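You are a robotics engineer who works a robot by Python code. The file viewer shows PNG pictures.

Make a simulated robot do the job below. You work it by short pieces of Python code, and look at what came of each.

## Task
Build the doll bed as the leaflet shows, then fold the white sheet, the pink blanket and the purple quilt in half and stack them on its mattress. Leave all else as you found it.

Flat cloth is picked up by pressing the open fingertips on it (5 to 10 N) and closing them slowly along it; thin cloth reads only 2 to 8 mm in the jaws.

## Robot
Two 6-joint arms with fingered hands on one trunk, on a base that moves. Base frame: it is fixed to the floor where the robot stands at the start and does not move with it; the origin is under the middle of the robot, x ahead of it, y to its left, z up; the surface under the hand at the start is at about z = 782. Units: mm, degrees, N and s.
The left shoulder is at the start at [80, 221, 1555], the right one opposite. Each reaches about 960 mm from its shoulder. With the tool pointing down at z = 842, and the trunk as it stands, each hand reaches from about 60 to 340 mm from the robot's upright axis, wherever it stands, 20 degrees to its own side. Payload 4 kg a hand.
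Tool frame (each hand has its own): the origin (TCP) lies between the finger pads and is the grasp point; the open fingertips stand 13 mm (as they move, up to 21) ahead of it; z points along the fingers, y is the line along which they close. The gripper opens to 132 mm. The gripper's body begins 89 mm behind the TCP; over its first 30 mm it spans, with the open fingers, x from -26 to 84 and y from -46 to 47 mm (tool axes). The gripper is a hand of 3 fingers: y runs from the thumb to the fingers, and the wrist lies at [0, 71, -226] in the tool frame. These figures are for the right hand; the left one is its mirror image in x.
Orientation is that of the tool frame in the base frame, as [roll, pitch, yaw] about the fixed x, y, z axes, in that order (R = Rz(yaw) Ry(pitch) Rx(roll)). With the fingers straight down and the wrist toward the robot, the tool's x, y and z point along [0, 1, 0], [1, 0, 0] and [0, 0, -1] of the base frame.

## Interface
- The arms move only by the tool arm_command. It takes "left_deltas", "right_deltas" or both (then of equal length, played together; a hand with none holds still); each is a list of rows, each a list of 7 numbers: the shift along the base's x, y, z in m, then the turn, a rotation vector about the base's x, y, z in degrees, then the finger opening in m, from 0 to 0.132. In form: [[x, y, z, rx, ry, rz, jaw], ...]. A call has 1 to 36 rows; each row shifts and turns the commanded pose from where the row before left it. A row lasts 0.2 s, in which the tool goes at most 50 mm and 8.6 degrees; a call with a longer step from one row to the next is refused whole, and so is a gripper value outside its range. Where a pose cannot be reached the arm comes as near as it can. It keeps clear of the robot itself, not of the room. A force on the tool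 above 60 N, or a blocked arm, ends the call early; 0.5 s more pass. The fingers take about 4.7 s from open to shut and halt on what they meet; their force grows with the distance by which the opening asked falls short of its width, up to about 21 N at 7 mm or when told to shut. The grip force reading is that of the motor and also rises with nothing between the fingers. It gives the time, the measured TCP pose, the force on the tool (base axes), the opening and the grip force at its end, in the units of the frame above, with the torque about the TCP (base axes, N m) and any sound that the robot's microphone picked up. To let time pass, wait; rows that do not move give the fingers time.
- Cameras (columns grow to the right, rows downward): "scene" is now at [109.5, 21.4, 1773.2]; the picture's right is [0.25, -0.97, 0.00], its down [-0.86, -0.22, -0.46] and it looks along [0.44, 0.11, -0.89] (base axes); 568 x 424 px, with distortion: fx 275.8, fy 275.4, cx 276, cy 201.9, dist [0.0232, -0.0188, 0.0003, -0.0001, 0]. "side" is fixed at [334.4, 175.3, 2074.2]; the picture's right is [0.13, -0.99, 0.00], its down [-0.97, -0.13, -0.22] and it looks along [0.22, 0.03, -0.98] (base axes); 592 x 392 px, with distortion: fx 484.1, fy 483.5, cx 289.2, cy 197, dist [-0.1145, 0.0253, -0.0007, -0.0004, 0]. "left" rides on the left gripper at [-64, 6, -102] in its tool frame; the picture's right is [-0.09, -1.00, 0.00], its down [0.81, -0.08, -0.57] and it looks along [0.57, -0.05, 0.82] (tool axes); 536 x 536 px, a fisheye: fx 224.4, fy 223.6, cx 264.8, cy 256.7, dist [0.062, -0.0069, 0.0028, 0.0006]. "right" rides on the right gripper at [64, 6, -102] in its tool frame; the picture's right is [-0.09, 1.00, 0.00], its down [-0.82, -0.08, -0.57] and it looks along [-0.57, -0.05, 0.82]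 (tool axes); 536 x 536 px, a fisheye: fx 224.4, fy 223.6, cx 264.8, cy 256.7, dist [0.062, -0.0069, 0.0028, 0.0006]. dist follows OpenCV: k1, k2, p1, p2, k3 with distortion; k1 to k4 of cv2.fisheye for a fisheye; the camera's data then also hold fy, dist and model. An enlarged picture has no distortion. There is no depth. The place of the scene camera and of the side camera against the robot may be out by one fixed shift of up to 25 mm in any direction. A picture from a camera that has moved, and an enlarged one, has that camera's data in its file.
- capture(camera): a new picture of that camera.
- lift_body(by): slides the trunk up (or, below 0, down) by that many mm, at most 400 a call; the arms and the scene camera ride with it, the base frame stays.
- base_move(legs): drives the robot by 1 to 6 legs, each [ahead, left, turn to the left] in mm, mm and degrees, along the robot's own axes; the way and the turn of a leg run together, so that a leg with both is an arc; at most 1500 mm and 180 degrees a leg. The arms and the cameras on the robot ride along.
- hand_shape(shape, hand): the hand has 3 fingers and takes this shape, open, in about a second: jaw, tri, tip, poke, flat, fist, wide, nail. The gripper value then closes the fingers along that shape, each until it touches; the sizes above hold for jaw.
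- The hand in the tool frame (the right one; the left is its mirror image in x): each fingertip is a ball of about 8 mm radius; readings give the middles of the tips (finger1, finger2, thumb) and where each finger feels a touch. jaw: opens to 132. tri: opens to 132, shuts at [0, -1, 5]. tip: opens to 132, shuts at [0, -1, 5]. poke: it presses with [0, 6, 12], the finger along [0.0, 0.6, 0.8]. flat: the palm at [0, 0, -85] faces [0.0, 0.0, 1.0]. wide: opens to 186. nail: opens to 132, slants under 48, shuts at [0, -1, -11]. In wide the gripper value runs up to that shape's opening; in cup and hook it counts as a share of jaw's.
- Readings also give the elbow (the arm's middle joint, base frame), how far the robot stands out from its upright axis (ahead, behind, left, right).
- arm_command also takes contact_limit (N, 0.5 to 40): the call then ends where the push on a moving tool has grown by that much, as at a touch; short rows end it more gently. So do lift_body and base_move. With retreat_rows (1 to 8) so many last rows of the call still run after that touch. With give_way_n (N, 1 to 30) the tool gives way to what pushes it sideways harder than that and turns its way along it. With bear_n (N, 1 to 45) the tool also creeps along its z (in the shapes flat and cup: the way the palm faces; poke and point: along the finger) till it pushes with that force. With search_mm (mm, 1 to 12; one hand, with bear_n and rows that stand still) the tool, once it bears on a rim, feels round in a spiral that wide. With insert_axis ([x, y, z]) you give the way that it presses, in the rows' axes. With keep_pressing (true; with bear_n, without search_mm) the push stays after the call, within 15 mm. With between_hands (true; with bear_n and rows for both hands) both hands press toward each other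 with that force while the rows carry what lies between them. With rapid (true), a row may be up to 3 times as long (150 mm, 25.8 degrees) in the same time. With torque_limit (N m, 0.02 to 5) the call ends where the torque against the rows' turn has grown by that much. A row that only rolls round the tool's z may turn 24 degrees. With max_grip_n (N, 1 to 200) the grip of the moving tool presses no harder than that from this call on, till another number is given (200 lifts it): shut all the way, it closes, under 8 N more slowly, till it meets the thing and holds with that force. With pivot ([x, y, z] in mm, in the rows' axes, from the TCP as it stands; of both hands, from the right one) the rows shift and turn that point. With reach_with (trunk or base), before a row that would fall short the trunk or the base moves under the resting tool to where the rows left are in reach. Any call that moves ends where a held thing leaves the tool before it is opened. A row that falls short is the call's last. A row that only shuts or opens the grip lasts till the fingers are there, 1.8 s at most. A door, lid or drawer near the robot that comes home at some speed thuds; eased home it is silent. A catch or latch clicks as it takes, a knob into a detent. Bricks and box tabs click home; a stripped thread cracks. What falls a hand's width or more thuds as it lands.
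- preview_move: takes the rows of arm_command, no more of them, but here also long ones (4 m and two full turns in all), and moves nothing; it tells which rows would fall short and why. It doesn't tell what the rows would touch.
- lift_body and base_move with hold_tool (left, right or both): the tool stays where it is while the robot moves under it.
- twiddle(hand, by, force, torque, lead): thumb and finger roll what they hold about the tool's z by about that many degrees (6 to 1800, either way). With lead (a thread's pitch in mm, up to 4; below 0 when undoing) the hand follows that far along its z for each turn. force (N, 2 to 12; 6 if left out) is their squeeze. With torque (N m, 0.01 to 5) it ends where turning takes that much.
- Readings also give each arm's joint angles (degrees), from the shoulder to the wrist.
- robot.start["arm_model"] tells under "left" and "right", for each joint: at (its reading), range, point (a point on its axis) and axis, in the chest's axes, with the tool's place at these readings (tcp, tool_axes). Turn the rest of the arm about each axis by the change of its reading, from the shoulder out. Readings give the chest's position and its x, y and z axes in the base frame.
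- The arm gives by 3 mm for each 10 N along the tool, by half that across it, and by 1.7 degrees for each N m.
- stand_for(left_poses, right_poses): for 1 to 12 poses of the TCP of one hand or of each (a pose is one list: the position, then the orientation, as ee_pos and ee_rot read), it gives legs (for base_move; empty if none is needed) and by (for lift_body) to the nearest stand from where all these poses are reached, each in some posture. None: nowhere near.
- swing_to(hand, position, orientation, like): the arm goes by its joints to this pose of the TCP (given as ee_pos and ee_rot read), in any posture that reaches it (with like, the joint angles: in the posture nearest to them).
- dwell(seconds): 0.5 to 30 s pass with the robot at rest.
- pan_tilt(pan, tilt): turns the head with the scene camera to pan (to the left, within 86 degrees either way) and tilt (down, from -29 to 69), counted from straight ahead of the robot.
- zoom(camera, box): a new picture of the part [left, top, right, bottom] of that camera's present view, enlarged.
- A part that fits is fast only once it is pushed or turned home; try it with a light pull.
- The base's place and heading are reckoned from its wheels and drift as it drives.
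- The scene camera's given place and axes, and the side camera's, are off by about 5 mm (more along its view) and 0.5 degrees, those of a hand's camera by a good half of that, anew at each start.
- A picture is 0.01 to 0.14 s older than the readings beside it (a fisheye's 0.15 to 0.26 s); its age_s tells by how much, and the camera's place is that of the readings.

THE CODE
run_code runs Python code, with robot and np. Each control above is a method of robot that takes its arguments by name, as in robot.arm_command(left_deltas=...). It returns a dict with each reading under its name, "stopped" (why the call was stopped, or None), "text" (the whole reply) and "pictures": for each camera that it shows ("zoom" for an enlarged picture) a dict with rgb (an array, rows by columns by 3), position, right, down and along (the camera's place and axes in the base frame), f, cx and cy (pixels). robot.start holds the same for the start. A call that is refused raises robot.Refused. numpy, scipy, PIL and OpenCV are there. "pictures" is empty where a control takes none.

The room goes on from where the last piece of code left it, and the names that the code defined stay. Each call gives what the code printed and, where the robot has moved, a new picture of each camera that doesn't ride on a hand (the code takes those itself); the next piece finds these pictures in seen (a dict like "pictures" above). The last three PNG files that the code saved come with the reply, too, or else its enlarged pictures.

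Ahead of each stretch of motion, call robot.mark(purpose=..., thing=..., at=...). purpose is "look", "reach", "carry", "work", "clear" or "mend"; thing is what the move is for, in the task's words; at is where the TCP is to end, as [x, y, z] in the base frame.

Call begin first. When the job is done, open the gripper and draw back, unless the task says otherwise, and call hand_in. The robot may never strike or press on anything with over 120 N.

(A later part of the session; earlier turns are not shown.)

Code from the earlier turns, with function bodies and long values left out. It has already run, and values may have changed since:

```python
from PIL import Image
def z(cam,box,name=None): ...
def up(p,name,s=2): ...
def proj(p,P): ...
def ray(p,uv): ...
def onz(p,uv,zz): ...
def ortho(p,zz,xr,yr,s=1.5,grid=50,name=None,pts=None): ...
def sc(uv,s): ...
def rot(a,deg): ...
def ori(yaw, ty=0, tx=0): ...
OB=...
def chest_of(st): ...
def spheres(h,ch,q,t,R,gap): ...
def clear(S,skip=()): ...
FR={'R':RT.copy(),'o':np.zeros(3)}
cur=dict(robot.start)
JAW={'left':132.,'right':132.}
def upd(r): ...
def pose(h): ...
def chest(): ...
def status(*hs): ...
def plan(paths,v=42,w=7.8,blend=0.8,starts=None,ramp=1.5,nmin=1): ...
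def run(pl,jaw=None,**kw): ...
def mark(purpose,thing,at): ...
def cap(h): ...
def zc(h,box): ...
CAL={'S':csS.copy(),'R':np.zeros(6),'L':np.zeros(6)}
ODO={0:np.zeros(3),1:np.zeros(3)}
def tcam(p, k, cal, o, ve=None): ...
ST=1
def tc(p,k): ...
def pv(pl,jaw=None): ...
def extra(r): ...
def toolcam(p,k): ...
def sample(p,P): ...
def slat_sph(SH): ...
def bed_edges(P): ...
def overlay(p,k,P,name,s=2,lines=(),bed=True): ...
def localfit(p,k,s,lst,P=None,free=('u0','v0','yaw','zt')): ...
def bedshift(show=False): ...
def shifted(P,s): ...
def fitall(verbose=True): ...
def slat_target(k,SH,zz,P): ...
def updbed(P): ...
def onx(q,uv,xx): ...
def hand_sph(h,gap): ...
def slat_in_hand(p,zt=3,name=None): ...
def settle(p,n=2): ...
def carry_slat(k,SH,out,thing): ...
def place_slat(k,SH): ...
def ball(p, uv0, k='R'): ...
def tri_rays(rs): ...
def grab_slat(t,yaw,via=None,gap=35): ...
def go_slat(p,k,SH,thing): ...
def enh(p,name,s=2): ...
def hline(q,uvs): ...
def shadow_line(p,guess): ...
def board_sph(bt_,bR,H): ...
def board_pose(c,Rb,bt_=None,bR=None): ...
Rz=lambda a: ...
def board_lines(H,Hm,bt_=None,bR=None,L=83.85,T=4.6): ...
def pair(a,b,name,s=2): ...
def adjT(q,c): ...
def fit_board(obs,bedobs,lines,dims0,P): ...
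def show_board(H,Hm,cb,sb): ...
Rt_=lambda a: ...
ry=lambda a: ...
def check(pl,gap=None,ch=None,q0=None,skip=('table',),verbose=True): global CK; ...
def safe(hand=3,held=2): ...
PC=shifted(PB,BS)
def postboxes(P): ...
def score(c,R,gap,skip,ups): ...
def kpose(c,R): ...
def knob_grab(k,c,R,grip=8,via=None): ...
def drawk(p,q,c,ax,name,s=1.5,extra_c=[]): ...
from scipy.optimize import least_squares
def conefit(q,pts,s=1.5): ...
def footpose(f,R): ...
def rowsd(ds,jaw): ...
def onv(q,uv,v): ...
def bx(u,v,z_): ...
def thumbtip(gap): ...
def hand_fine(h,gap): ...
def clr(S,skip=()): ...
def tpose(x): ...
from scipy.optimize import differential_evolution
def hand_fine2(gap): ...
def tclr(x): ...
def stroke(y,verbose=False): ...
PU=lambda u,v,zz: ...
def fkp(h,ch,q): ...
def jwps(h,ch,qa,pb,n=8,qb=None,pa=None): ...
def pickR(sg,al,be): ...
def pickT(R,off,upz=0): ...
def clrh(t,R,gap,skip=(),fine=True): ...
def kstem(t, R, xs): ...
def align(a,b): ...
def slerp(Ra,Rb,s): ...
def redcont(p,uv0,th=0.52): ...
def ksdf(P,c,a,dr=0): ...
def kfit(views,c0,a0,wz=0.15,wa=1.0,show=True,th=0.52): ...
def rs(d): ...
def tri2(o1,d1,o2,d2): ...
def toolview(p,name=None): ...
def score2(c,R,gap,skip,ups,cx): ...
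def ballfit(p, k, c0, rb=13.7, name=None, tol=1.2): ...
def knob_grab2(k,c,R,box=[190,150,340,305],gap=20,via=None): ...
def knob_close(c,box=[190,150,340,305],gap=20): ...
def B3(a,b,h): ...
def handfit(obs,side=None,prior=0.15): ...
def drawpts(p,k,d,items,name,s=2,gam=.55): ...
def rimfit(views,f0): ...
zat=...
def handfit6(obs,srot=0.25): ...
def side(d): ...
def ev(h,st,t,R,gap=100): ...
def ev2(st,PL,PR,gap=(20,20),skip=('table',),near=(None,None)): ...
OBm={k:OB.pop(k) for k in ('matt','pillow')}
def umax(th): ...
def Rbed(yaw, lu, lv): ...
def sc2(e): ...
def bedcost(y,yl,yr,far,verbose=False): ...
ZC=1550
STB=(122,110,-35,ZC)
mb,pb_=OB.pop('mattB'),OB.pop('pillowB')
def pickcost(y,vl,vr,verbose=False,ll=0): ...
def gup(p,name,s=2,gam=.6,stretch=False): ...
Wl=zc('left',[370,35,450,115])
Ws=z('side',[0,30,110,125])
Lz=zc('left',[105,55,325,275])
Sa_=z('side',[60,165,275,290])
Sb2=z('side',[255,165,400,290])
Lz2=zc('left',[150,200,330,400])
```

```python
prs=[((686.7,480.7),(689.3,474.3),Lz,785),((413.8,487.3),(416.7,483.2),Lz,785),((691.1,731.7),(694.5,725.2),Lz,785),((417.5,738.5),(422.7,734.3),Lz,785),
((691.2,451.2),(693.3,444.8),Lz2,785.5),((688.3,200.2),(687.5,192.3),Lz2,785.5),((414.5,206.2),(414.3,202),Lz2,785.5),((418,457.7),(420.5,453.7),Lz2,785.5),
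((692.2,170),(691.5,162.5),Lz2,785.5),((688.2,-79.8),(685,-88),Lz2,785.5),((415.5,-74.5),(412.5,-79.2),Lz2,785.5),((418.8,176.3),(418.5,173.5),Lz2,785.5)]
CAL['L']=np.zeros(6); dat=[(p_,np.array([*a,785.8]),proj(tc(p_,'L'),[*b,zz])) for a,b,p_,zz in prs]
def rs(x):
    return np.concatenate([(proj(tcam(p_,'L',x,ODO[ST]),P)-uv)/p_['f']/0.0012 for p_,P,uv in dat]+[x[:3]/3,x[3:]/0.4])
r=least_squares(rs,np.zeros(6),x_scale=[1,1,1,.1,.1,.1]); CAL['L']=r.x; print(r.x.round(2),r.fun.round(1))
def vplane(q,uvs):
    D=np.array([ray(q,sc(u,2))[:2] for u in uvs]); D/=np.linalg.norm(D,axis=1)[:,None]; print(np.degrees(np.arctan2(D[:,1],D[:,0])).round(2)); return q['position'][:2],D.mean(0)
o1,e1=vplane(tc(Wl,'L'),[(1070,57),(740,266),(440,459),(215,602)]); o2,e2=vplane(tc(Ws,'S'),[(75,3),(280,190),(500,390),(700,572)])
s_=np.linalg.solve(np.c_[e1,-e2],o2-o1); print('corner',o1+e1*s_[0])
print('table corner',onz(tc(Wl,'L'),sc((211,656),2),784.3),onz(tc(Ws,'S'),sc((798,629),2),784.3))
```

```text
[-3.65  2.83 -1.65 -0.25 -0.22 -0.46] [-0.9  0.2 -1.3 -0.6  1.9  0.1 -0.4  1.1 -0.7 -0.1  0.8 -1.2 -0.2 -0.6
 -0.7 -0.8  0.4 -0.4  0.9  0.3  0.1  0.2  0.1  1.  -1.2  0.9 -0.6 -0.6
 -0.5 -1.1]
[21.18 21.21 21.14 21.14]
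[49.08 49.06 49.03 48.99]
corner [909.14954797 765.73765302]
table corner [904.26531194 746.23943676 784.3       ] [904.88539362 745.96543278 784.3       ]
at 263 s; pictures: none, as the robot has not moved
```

```python
OB['lwall'][0,1]=766; OB['back'][0,0]=909; ZC=1467
def matsc(st):
    mb,pb_=OB.pop('mattB'),OB.pop('pillowB'); e=[ev('left',st,[u_,-249,zz],ori(90,0,0)) for u_,zz in ((683,850),(683,950))]; OB['mattB'],OB['pillowB']=mb,pb_
    return -100 if None in e else min(min(x[0],x[2]-8) for x in e),e
def bedcost2(y,verbose=False):
    yy=np.r_[y[:3],ZC,0,y[3],0,y[4],0,y[5],0,y[6]]; th,vb,du=y[:3]; m=matsc((umax(th)-du,vb,th,ZC))
    if verbose: print(m)
    return bedcost(yy,90,90,'L',verbose)+max(0,30-m[0])
r=differential_evolution(bedcost2,[(-45,-5),(0,170),(0,80),(0,45),(0,45),(22,45),(22,45)],seed=1,maxiter=30,popsize=6,polish=False); print(round(r.fun,1)); bedcost2(r.x,True); YB=r.x
def pickcost(y,vl,vr,verbose=False,ll=0):
    th,vb,du=y; st=(umax(th)-du,vb,th,ZC); out=[]
    out.append(ev2(st,([555,vl,795],rot([1,0,0],ll)@ori(180)),([555,vr,795],ori(180)),gap=(50,50),skip=('table','lwall')))
    out.append(ev2(st,([555,vl-20,935],rot([1,0,0],ll)@ori(180)),([555,vr-20,935],ori(180)),gap=(6,6),skip=('table','lwall')))
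    if verbose: print(np.round(st),*out,sep='\n   ')
    return -min(min(sc2(e) for e in out),30)+0.1*abs(th-YB[0])+0.02*abs(vb-YB[1])+0.02*du
for nm,vl,vr,ll in (('white',698,500,12),('pink',428,221,0),('purple',147,-59,0)):
    r=differential_evolution(lambda y:pickcost(y,vl,vr,ll=ll),[(-40,25),(40,440),(0,120)],seed=1,maxiter=20,popsize=6,polish=False); print(nm,round(r.fun,1)); pickcost(r.x,vl,vr,True,ll)
pickcost(YB[:3],147,-59,True)
```

```text
-28.4
(31, [(32, 2, 39, 'shelf10', [-27, 40, 34, 34, -47, 122]), (37, 5, 39, 'shelf11', [-27, 35, 60, 27, -65, 135])])
[ 143.  103.  -23. 1467.]
   [ 0.  7.  0. 14.  0. 45.  0. 24.]
   ((22, 2, 58, 'shelf9', 62, 'rwall27', 119), (20, 4, 145, 'shelf12', 50, 'kNR11', -111), 54)
   ((33, 2, 54, 'shelf9', 10, 'kFL6', 64), (15, 4, 101, 'kNL11', 20, 'kNL6', -84), 66)
white -23.7
[ 160.  232.   15. 1467.]
   ((22, 1, 60, 'lwall12', 120, 'ldoor8', 136), (47, 1, 184, 'table12', 198, 'shelf9', -99), 36)
   ((21, 1, 79, 'lwall12', 133, 'ldoor8', 146), (29, 4, 162, 'shelf13', 114, 'shelf1', -116), 35)
pink -27.9
[  51.  107.  -22. 1467.]
   ((16, 1, 180, 'shelf13', 188, 'shelf9', 142), (20, 2, 176, 'shelf13', 176, 'rack26', -113), 89)
   ((15, 1, 163, 'shelf13', 105, 'shelf1', 154), (33, 5, 161, 'shelf13', 105, 'shelf1', -139), 88)
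purple -25.9
[ 149.  302.  -22. 1467.]
   ((25, 1, 175, 'shelf12', 139, 'rackB27', -108), (19, 5, 66, 'kNL13', 35, 'railL6', 152), 98)
   ((28, 4, 159, 'shelf12', 105, 'shelf1', -121), (15, 5, 164, 'shelf12', 52, 'kNL14', 156), 92)
[ 143.  103.  -23. 1467.]
   ((2, 1, 179, 'shelf12', 139, 'rackB27', -132), (9, 5, 71, 'kNL13', 35, 'railL6', -163), 96)
   ((3, 1, 161, 'shelf12', 105, 'shelf1', -140), (1, 5, 168, 'shelf13', 52, 'kNL14', -171), 94)
at 263 s; pictures: none, as the robot has not moved
```

```python
def pcost(y,vc,verbose=False):
    th,vb,du,sh,lu,psi=y; st=(umax(th)-du,vb,th,ZC); out=[]
    out.append(ev2(st,([670,vc,795],ori(90)),([440,vc,795],ori(90)),gap=(50,50)))
    c=np.array([555-sh,vc-40,940]); d=Rz(psi)@np.array([115,0,0])
    out.append(ev2(st,(c+d,Rz(psi)@Rbed(90,lu,0)),(c-d,Rz(psi)@Rbed(90,0,0)),gap=(6,6)))
    if verbose: print(np.round(st),np.round(y[3:]),*out,sep='\n   ')
    return -min(min(sc2(e) for e in out),30)+0.1*abs(th-YB[0])+0.02*abs(vb-YB[1])+0.02*du+0.2*lu+0.05*psi
r=differential_evolution(lambda y:pcost(y,45),[(-50,0),(40,400),(0,150),(-20,100),(0,25),(0,60)],seed=1,maxiter=30,popsize=6,polish=False); print(round(r.fun,1)); pcost(r.x,45,True)
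def pcost2(y,vl,vr,yr,verbose=False):
    th,vb,du,zc_=y; st=(umax(th)-du,vb,th,zc_); out=[]
    out.append(ev2(st,([555,vl,795],ori(0)),([555,vr,795],ori(yr)),gap=(50,50)))
    out.append(ev2(st,([545,vl-20,935],rot([0,1,0],-20)@ori(0)),([545,vr-20,935],rot([0,1,0],-20*(yr==0))@ori(yr)),gap=(6,6)))
    if verbose: print(np.round(st),*out,sep='\n   ')
    return -min(min(sc2(e) for e in out),30)+0.1*abs(th-YB[0])+0.02*abs(vb-YB[1])+0.02*du+0.02*abs(zc_-ZC)
for yr in (180,0):
    r=differential_evolution(lambda y:pcost2(y,147,-59,yr),[(-40,15),(-30,300),(0,150),(1450,1580)],seed=1,maxiter=25,popsize=6,polish=False); print(yr,round(r.fun,1)); pcost2(r.x,147,-59,yr,True)
```

```text
-25.9
[ 110.  210.  -25. 1467.]
   [34.  0. 20.]
   ((42, 1, 54, 'shelf13', 52, 'rackB20', 110), (15, 4, 185, 'table12', 129, 'pNL27', -69), 39)
   ((23, 5, 39, 'shelf12', 36, 'shelf9', 148), (15, 1, 252, 'kNL11', 82, 'kNL26', -108), 106)
180 -22.0
[ 148.  286.  -22. 1579.]
   ((25, 2, 71, 'shelf11', 118, 'shelf8', 33), (29, 5, 66, 'kNL13', 35, 'railL6', 142), 71)
   ((14, 4, 107, 'shelf12', 132, 'shelf8', 57), (19, 5, 173, 'shelf12', 48, 'kNL13', 152), 76)
0 -6.4
[ 159.   12.  -10. 1580.]
   ((12, 4, 79, 'shelf13', 118, 'shelf8', 9), (16, 2, 75, 'shelf11', 59, 'kNL29', 15), 34)
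   ((6, 4, 115, 'shelf12', 132, 'shelf8', 19), (6, 4, 105, 'rdoor5', 52, 'kNL26', 24), 34)
at 263 s; pictures: none, as the robot has not moved
```

```python
STB=(143,103,-23,1467); cxB=chest_of(STB); cx=chest()
OB.pop('mattB',None); OB.pop('pillowB',None); OB.update(OBm)
for q in ([5,-10,125,0,-70,-135],[0,-15,130,0,-70,-140],[5,-12,135,0,-80,-135],[0,-18,120,0,-60,-135]):
    q=np.array(q,float); a_,b_=fkp('right',cx,q); c_,d_=fkp('right',cxB,q); A_,H_=spheres('right',cxB,q,c_,d_,35)
    print(q,a_.round(0),b_[:,2].round(2),'at B',c_.round(0),clear(A_),clear(H_))
print(hand_sph('left',170)[23:29])
```

```text
[   5.  -10.  125.    0.  -70. -135.] [ 640.  -80. 1001.] [ 0.31  0.4  -0.86] at B [ 522. -268. 1001.] (67.6, 'rdoor13') (48.3, 'rdoor1')
[   0.  -15.  130.    0.  -70. -140.] [ 604.  -45. 1002.] [ 0.24  0.39 -0.89] at B [ 496. -224. 1002.] (103.3, 'rdoor13') (66.4, 'kNL11')
[   5.  -12.  135.    0.  -80. -135.] [ 603.  -72. 1043.] [ 0.28  0.41 -0.87] at B [ 488. -249. 1043.] (82.5, 'rdoor13') (63.8, 'rdoor1')
[   0.  -18.  120.    0.  -60. -135.] [595. -38. 927.] [ 0.23  0.43 -0.87] at B [ 490. -215.  927.] (104.5, 'rdoor13') (11.1, 'kNL17')
[[  0.         -93.           4.5          8.        ]
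 [  0.         -87.96428571 -10.625        8.5       ]
 [  0.         -82.92857143 -25.75        10.        ]
 [  0.         -75.05357143 -40.07142857  13.        ]
 [  0.         -67.17857143 -54.39285714  12.5       ]
 [  0.         -47.08928571 -73.19642857  12.        ]]
at 263 s; pictures: none, as the robot has not moved
```

```python
qpark=np.array([8,-12,140,0,-85,-135.]); Ppark=fkp('right',cx,qpark); t,R=pose('right'); tl,Rl=pose('left')
MC=np.array([799.5,564.]); Rm=ori(180.9)
wR=[(t-R[:,2]*32+[0,0,6],R),(np.array([745,-150,1020.]),slerp(R,Ppark[1],.5)),Ppark]
wL=[(np.array([690,567,930.]),slerp(Rl,Rm,.7)),(np.array([*(MC+[-8,0]),862.]),Rm),(np.array([*(MC+[-2,0]),832.]),Rm)]
p=settle(plan({'right':wR,'left':wL},v=40),3); check(p,gap={'right':35,'left':178},skip=('table','kFL')); print(safe(),[round(clrh(a,b,35,[k for k in OB if k!='kFL'])[0]) for a,b in p['right'][:6]],Ppark[0])
```

```text
right 13 rows; joint margin (7, 9, 2) arm (69.9, 'shelf11', 0) hand (21.7, 'back26', 0) held (999,) dq 9 q end [   8.  -12.  140.    0.  -85. -135.]
left 13 rows; joint margin (12, 0, 2) arm (72.5, 'shelf11', 7) hand (6.5, 'back23', 9) held (999,) dq 10 q end [ 29.  17.  69.  18. -50. 151.]
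  arm to arm (322, 0, 0, 0)
True [-1, 17, 35, 66, 101, 135] [ 587.28722342  -87.9051588  1069.44850819]
at 263 s; pictures: none, as the robot has not moved
```

```python
mark('reach','mattress',[*MC,795])
r=upd(robot.hand_shape(shape='wide',hand='left')); JAW['left']=cur['left_finger_gap']; print(cur['left_fingertips'],cur['left_finger_gap'],cur['left_shape']); status('left','right')
Lp=cap('left'); up(Lp,'z1.png',2)
```

```text
[[-12.5, 102.2, -12.0], [12.5, 102.5, -12.2], [-0.5, -103.4, -13.7]] 186.0 wide
t 264.1 stopped None
left [ 579.6  571.3 1066.2] yaw 167.5 zax [ 0.161  0.058 -0.985] F [ 0.3 -0.   0.8] gap 186.0 grip 0.0 q [ 52.  -8. 138.  37. -94. 135.]
right [ 853.1 -157.2  951.6] yaw 144.5 zax [ 0.307  0.358 -0.882] F [0.3 0.2 1.5] gap 34.7 grip 0.0 q [   9.   21.   78.    8.  -50. -153.]
at 264 s; pictures: scene, side, z1.png
```

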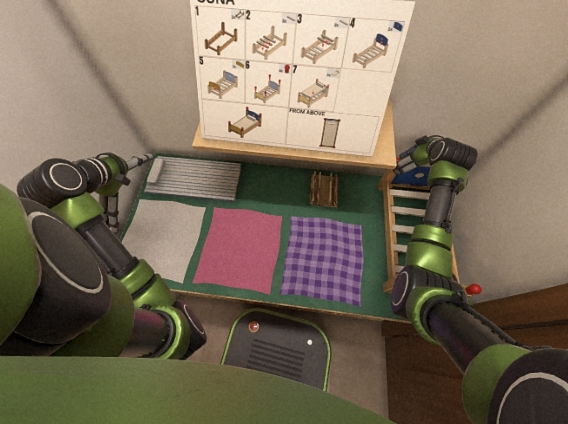

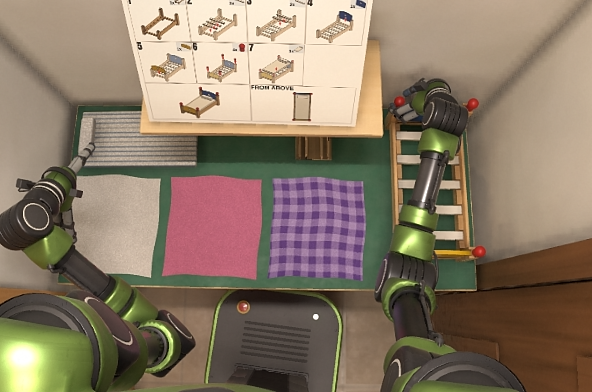

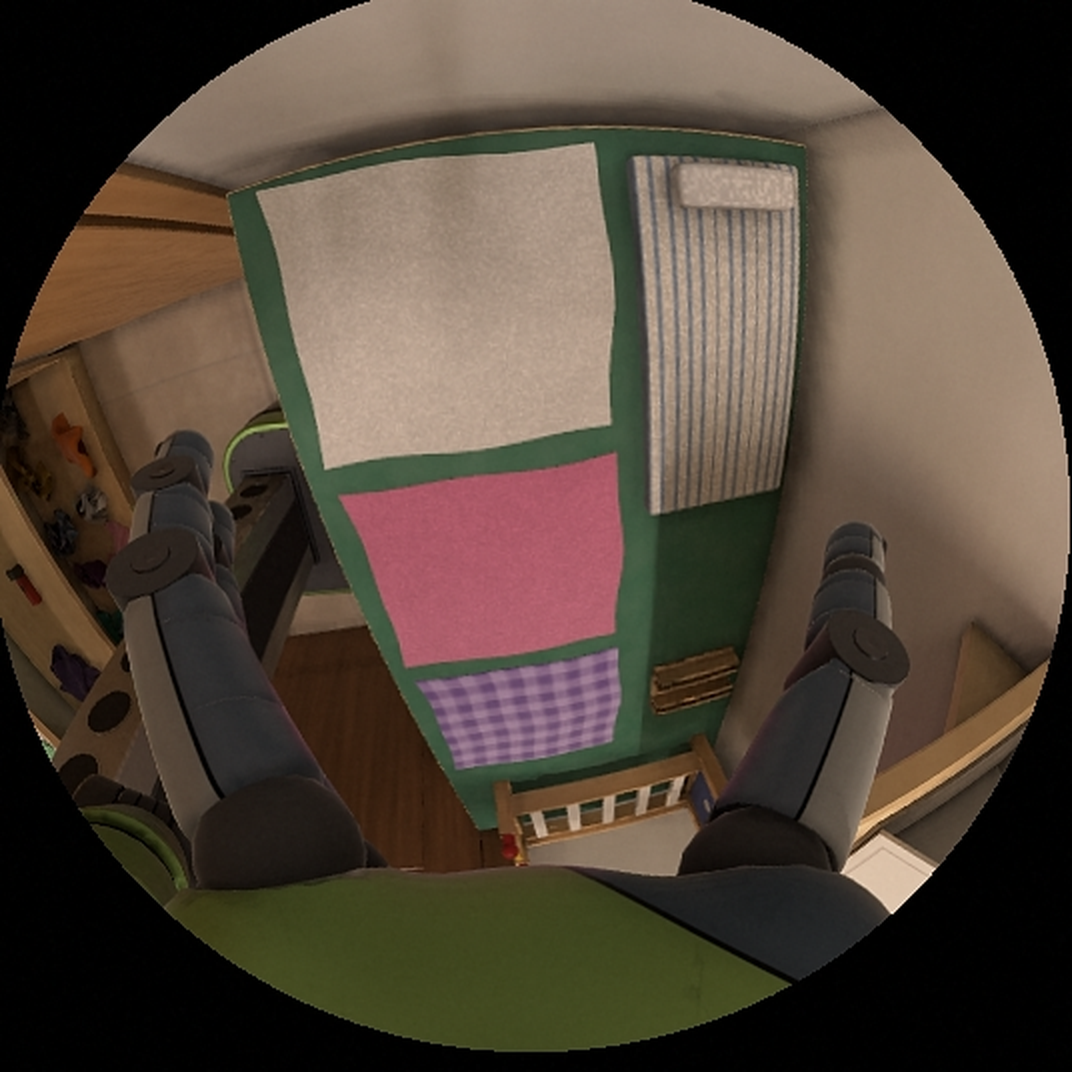

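```python
wL=[(np.array([690,567,930.]),slerp(Rl,Rm,.7)),(np.array([*(MC+[-10,0]),858.]),Rm),(np.array([*(MC+[-3,0]),818.]),Rm)]
p=settle(plan({'right':wR,'left':wL},v=40),3); check(p,gap={'right':35,'left':174},skip=('table','kFL','matt'))
if safe() and pv(p,{'left':174,'right':35}):
    run(p,jaw={'left':174,'right':35}); status('left','right'); print(cur['left_fingertips'])
    Lp=cap('left'); tl,Rl=pose('left')
    mc=np.array([799.5,550,0]); Rmz=Rz(0.9)
    def mbox(c,Rm_,z0,L=337,W=161,T=19):
        P=[np.array(c)+Rm_@np.array([a*W/2,b*L/2,zz]) for zz in (z0,z0+T) for a,b in ((-1,-1),(1,-1),(1,1),(-1,1))]
        return [(P[i],P[(i+1)%4]) for i in range(4)]+[(P[4+i],P[4+(i+1)%4]) for i in range(4)]
    overlay(Lp,'L',PC,'z1.png',lines=mbox(mc,Rmz,784.3),bed=False)
    S=z('side',[65,90,215,190]); overlay(S,'S',PC,'z2.png',lines=mbox(mc,Rmz,784.3),bed=False)
```

```text
right 13 rows; joint margin (7, 9, 2) arm (70.0, 'shelf11', 0) hand (21.6, 'back26', 0) held (999,) dq 9 q end [   8.  -12.  140.   -0.  -85. -135.]
left 13 rows; joint margin (12, 0, 2) arm (73.5, 'shelf11', 7) hand (9.5, 'back23', 9) held (999,) dq 10 q end [ 29.  17.  66.  19. -47. 150.]
  arm to arm (322, 0, 0, 0)
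["left joints allow a turn about the tool's z of: [100.0, -10.0]", "right joints allow a turn about the tool's z of: [40.0, -30.0]", 'stops so far: 1']
t 267.6 stopped None
left [795.1 564.2 817.8] yaw -179.3 zax [-0.004  0.002 -1.   ] F [ 0.3 -0.1  0.4] gap 172.7 grip 0.0 q [ 29.  16.  68.  19. -48. 150.]
right [ 587.1  -88.  1070. ] yaw 132.2 zax [ 0.303  0.389 -0.87 ] F [0.4 0.5 0.9] gap 34.7 grip 0.0 q [   8.  -13.  141.    0.  -85. -135.]
[[-11.6, 95.6, -8.1], [12.0, 95.1, -8.2], [0.0, -94.8, -9.0]]
at 268 s; pictures: scene, side, z1.png, z2.png
```

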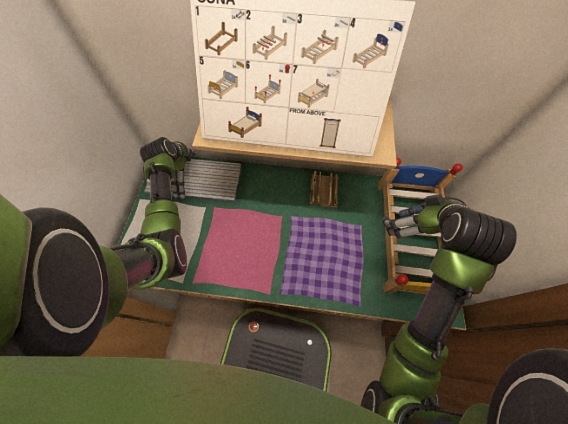

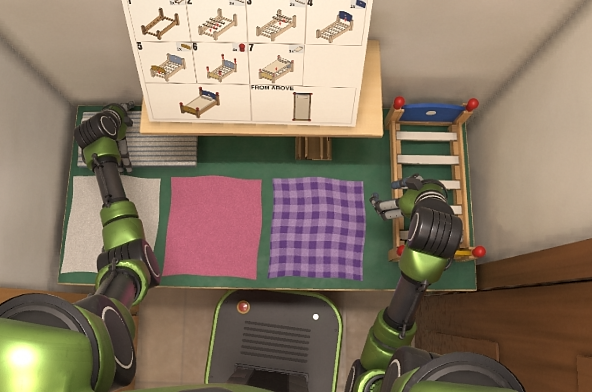

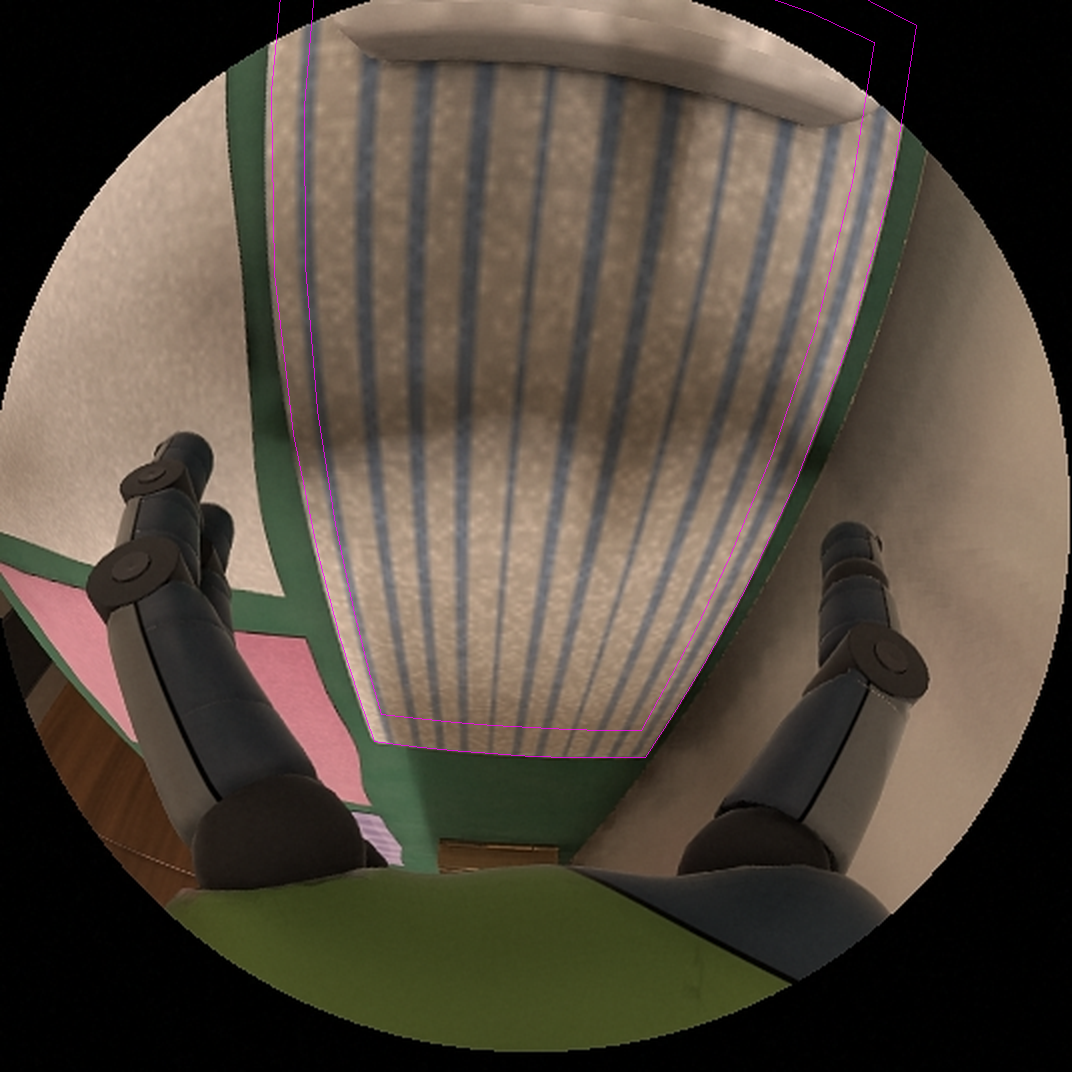

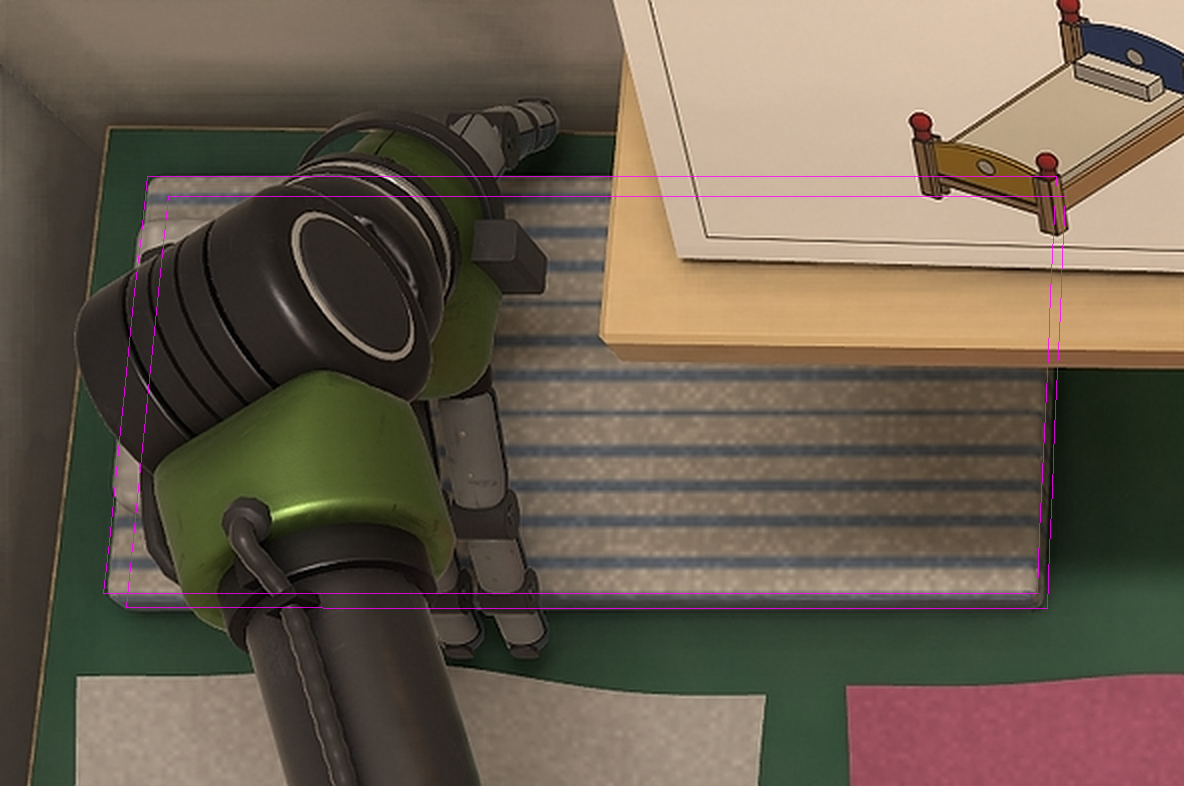

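```python
tg=np.array([798.3,564.,792.0]); p=settle(plan({'left':[(tg+[-0.3,0,12],Rm),(tg,Rm)]},v=12),1)
run(p,jaw={'left':174}); status('left')
r=upd(robot.arm_command(left_deltas=[[0,0,0,0,0,0,0.154]]*3,max_grip_n=16)); JAW['left']=154; status('left'); print(extra(r),cur['left_fingertips'])
Lp=cap('left'); overlay(Lp,'L',PC,'z1.png',lines=mbox(mc,Rmz,784.3),bed=False)
La=zc('left',[60,200,190,300]); Lb=zc('left',[370,220,470,320]); pair(La,Lb,'z2.png',1)
```

```text
["left joints allow a turn about the tool's z of: [80.0, -10.0]", 'stops so far: 1']
t 269.0 stopped None
left [798.8 563.4 792.7] yaw -178.8 zax [ 0.005  0.004 -1.   ] F [ 0.3 -0.1  0.2] gap 172.7 grip 0.1 q [ 29.  18.  62.  20. -42. 149.]
t 270.4 stopped None
left [799.1 563.8 794. ] yaw -178.7 zax [ 0.01   0.004 -1.   ] F [1.  0.4 2.8] gap 162.8 grip 16.3 q [ 29.  17.  62.  20. -42. 148.]
['left_mean force: [0.78, 0.14, 1.94]', 'left_touch: [[-10.6, 79.9, -9.2], [11.9, 80.9, -9.0], [-0.5, -83.1, -6.6]]', 'right_mean force: [0.34, 0.56, 0.93]'] [[-12.3, 87.1, -3.2], [11.9, 87.8, -2.8], [0.9, -90.8, -5.9]]
at 270 s; pictures: scene, side, z1.png, z2.png
```

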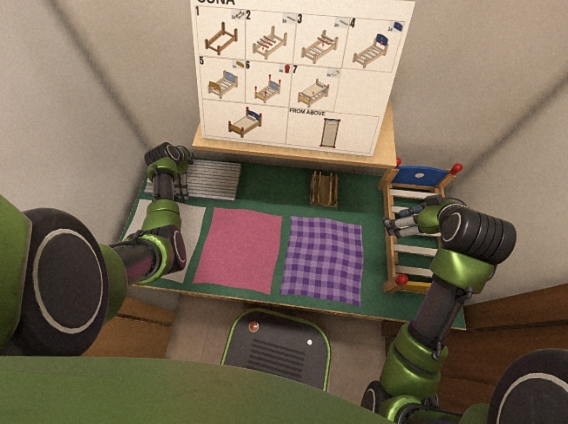

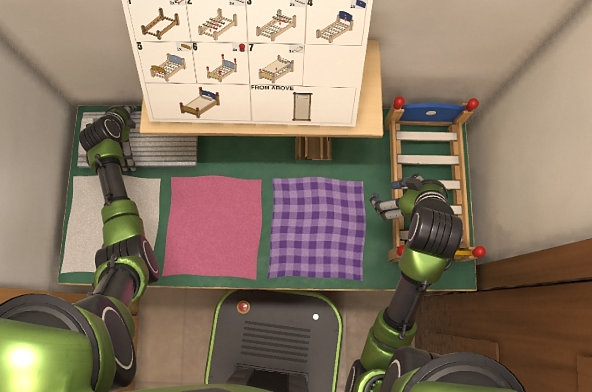

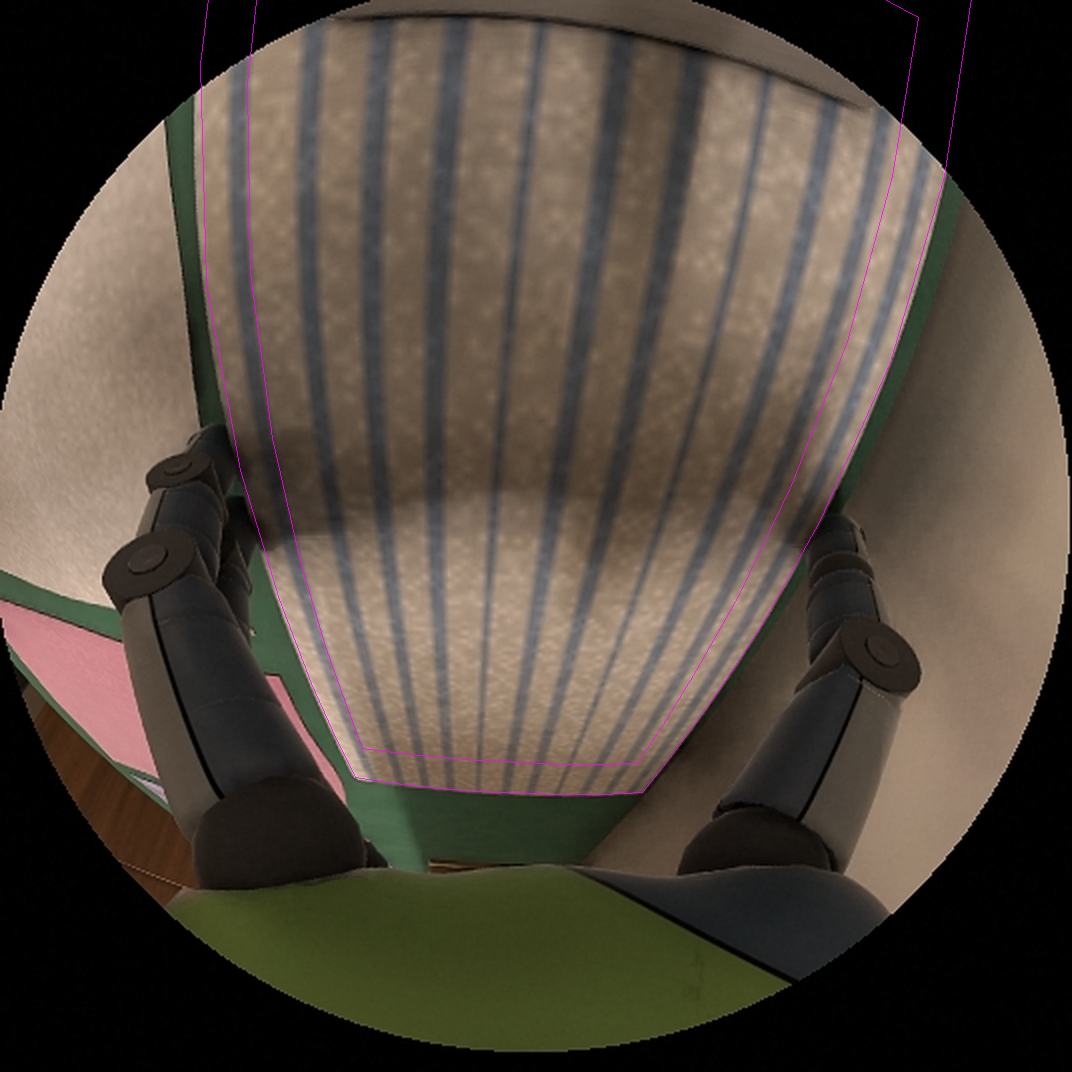

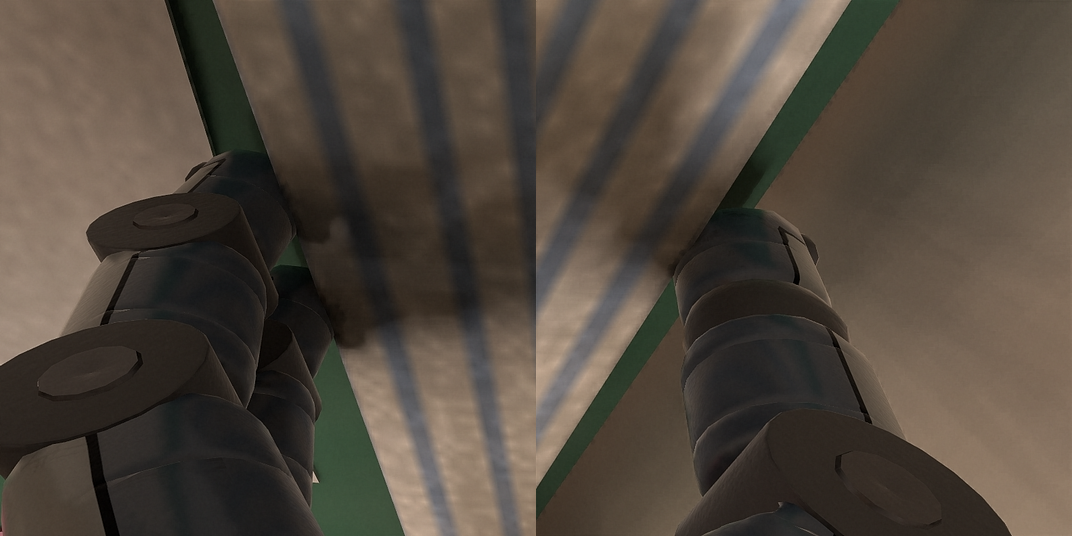

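```python
import inspect
print(ST, ODO, STB)
print(OB.keys())
status('left','right')
```

```text
1 {0: array([0., 0., 0.]), 1: array([1.14741954, 0.1898412 , 0.04761426])} (143, 103, -23, 1467)
dict_keys(['shelf', 'leaf', 'back', 'rwall', 'rdoor', 'lwall', 'ldoor', 'table', 'pNL', 'pNR', 'pFL', 'pFR', 'railL', 'railR', 'crossN', 'crossF', 'rack', 'rackY', 'head', 'rackB', 'foot', 'sl0', 'sl1', 'sl2', 'sl3', 'sl4', 'ledgeL', 'ledgeR', 'kFR', 'kNR', 'kNL', 'kFL', 'matt', 'pillow'])
t 270.4 stopped None
left [799.1 563.8 794. ] yaw -178.7 zax [ 0.01   0.004 -1.   ] F [1.  0.4 2.8] gap 162.8 grip 16.3 q [ 29.  17.  62.  20. -42. 148.]
right [ 587.   -88.1 1069.9] yaw 132.2 zax [ 0.304  0.39  -0.869] F [0.3 0.5 1. ] gap 34.7 grip 0.1 q [   8.  -13.  141.    0.  -85. -135.]
at 270 s; pictures: none, as the robot has not moved
```

```python
print({k:v for k,v in OB.items()})
print(FR, CAL)
ps=robot.capture(camera='side')['pictures']['side']; up(ps,'s.png',2)
pc_=robot.capture(camera='scene')['pictures']['scene']; up(pc_,'c.png',2)
pl_=cap('left'); up(pl_,'l.png',2)
```

```text
{'shelf': array([[ 693.,  -71., 1122.],
       [ 920.,  432., 1138.]]), 'leaf': array([[ 715.,  -35., 1138.],
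       [ 920.,  440., 1750.]]), 'back': array([[  909., -2000.,     0.],
       [ 2000.,  2000.,  3000.]]), 'rwall': array([[-900., -900.,    0.],
       [2000., -428., 3000.]]), 'rdoor': array([[-900., -900.,    0.],
       [ 470., -397., 3000.]]), 'lwall': array([[-900.,  766.,    0.],
       [2000., 1500., 3000.]]), 'ldoor': array([[-900.,  752.,    0.],
       [ 380., 1500., 3000.]]), 'table': array([[ 390. , -385. ,  740. ],
       [ 914. ,  750. ,  784.3]]), 'pNL': array([[ 467.78792251, -170.4225529 ,  784.        ],
       [ 496.18792251, -145.0225529 ,  888.76318461]]), 'pNR': array([[ 468.17738323, -353.42213848,  784.        ],
       [ 496.57738323, -328.02213848,  888.76318461]]), 'pFL': array([[ 841.3080164 , -169.6276254 ,  784.        ],
       [ 869.7080164 , -144.2276254 ,  919.13700558]]), 'pFR': array([[ 841.69747712, -352.62721098,  784.        ],
       [ 870.09747712, -327.22721098,  919.13700558]]), 'railL': array([[ 495.94269982, -160.82488194,  811.3       ],
       [ 841.94269982, -152.52488194,  851.5       ]]), 'railR': array([[ 495.94269982, -345.12488194,  809.        ],
       [ 841.94269982, -336.82488194,  851.5       ]]), 'crossN': array([[ 472.94269982, -327.82488194,  808.        ],
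       [ 490.94269982, -169.82488194,  827.        ]]), 'crossF': array([[ 846.94269982, -327.82488194,  808.        ],
       [ 864.94269982, -169.82488194,  827.        ]]), 'rack': array([[746.,   5., 782.],
       [876., 105., 790.]]), 'rackY': array([[746.,  14., 782.],
       [876.,  37., 815.]]), 'head': array([[ 850.5, -333. ,  828. ],
       [ 861. , -164. ,  929. ]]), 'rackB': array([[746.,  74., 782.],
       [876.,  97., 815.]]), 'foot': array([[ 477. , -334. ,  828. ],
       [ 487.5, -164. ,  899. ]]), 'sl0': array([[ 520.84269982, -335.82488194,  828.7       ],
       [ 543.84269982, -161.82488194,  839.3       ]]), 'sl1': array([[ 589.14269982, -335.82488194,  828.7       ],
       [ 612.14269982, -161.82488194,  839.3       ]]), 'sl2': array([[ 657.44269982, -335.82488194,  828.7       ],
       [ 680.44269982, -161.82488194,  839.3       ]]), 'sl3': array([[ 725.74269982, -335.82488194,  828.7       ],
       [ 748.74269982, -161.82488194,  839.3       ]]), 'sl4': array([[ 794.04269982, -335.82488194,  828.7       ],
       [ 817.04269982, -161.82488194,  839.3       ]]), 'ledgeL': array([[ 496. , -176.4,  811.3],
       [ 842. , -160. ,  840. ]]), 'ledgeR': array([[ 496. , -338. ,  811.3],
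       [ 842. , -321.4,  840. ]]), 'kFR': array([[ 841.90543665, -357.66723161,  919.        ],
       [ 869.90543665, -329.66723161,  961.        ]]), 'kNR': array([[ 468.38534276, -358.46215911,  889.        ],
       [ 496.38534276, -330.46215911,  931.        ]]), 'kNL': array([[ 467.97996298, -167.98253227,  889.        ],
       [ 495.97996298, -139.98253227,  931.        ]]), 'kFL': array([[ 841.50005687, -167.18760477,  919.        ],
       [ 869.50005687, -139.18760477,  961.        ]]), 'matt': array([[722., 378., 784.],
       [884., 718., 804.]]), 'pillow': array([[742., 668., 784.],
       [852., 708., 832.]])}
{'R': array([[ 0.99286677, -0.11922911,  0.        ],
       [ 0.11922911,  0.99286677,  0.        ],
       [ 0.        ,  0.        ,  1.        ]]), 'o': array([ 1.17611383, -0.17071846,  0.        ])} {'S': array([ -3.46229469, -16.35226426,  -1.05568604,  -0.02078209,
        -0.05051286,   0.07800378]), 'R': array([ 0.54321256,  1.03581914, -0.10433225,  0.11641309,  0.03208634,
        0.0725324 ]), 'L': array([-3.65238131,  2.83151417, -1.65440838, -0.25440699, -0.21511575,
       -0.45551378]), 'C': array([ -5.88290606, -16.54004767,   4.59025113,   0.56862407,
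        -0.11581755,   0.0666082 ]), 'C0': array([ -7.04914641, -13.79209161,   4.27899956,   0.33676311,
        -0.04939588,  -0.15013733])}
at 270 s; pictures: s.png, c.png, l.png
```

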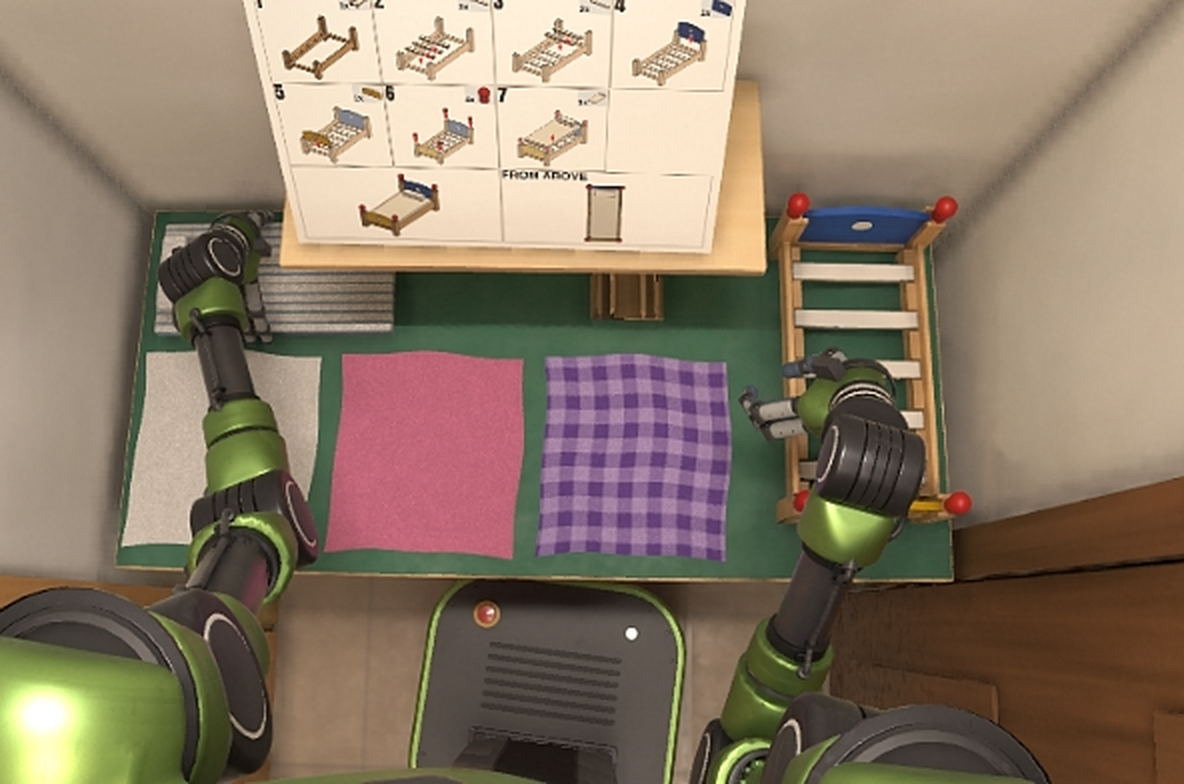

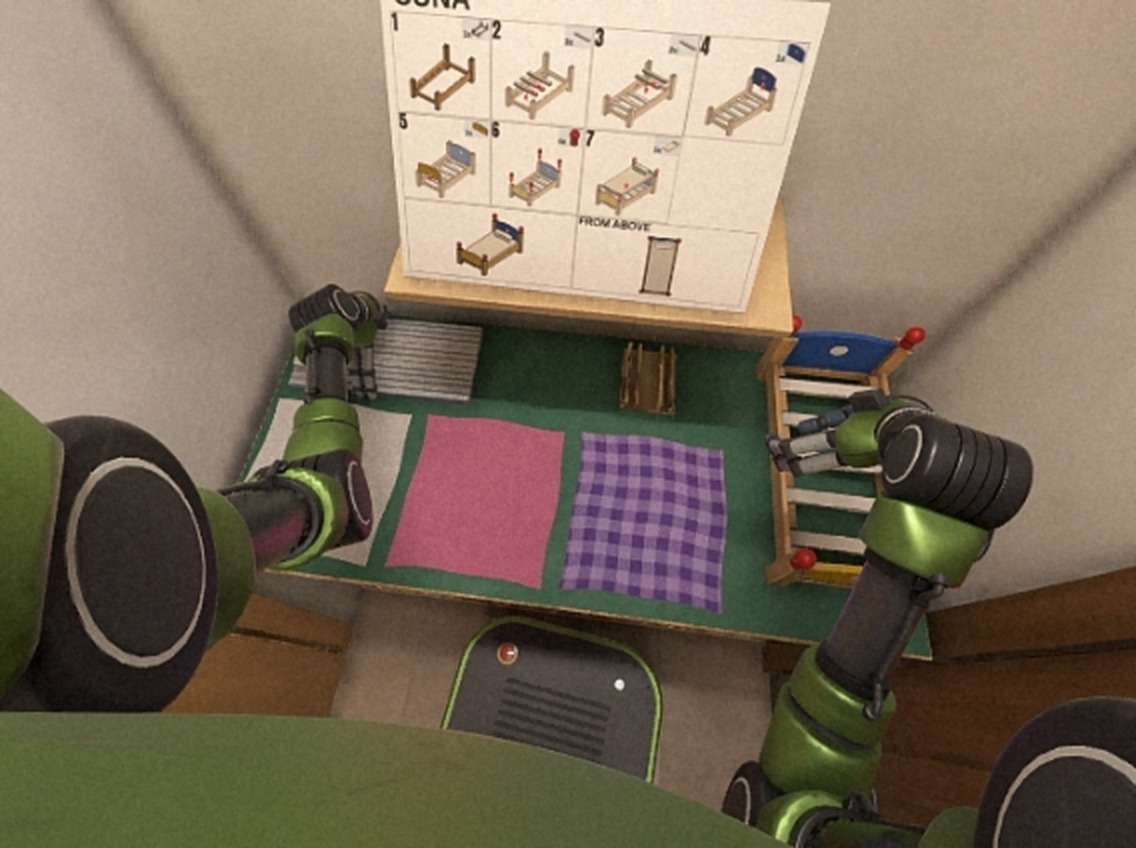

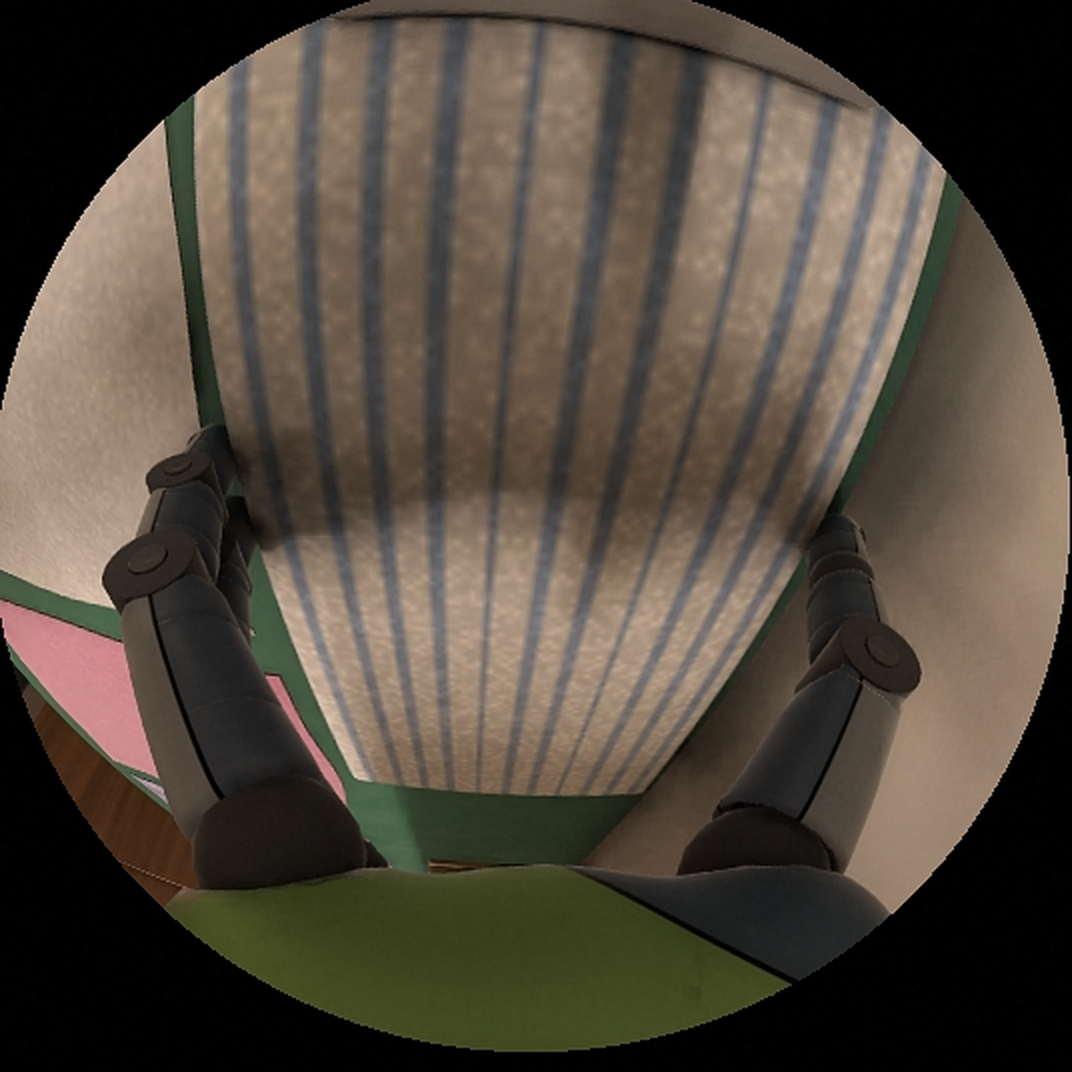

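```python
mark('carry','mattress',(683,-249,860))
r=upd(robot.arm_command(left_deltas=rowsd([(0,0,2),(0,0,4),(0,0,6),(0,0,6),(0,0,4),(0,0,0),(0,0,0),(0,0,0)],JAW['left'])))
status('left'); print(extra(r))
pl_=cap('left'); t,R=pose('left')
overlay(pl_,'L',PC,'l.png',lines=mbox(mc,Rmz,784.3+t[2]-794),bed=False)
pz=zat('side',(799,550,810),80); overlay(pz,'S',PC,'s.png',s=1,lines=mbox(mc,Rmz,784.3+t[2]-794),bed=False)
```

```text
t 272.1 stopped None
left [798.2 563.7 814.5] yaw -178.8 zax [ 0.003  0.004 -1.   ] F [ 0.3  0.1 -1. ] gap 162.8 grip 16.8 q [ 29.  16.  67.  18. -46. 151.]
['left_mean force: [0.25, -0.06, -0.84]', 'left_touch: [[-11.2, 80.5, -9.0], [12.1, 80.7, -7.5], [0.2, -83.2, -7.0]]', 'right_mean force: [0.35, 0.56, 0.96]']
at 272 s; pictures: scene, side, l.png, s.png
```

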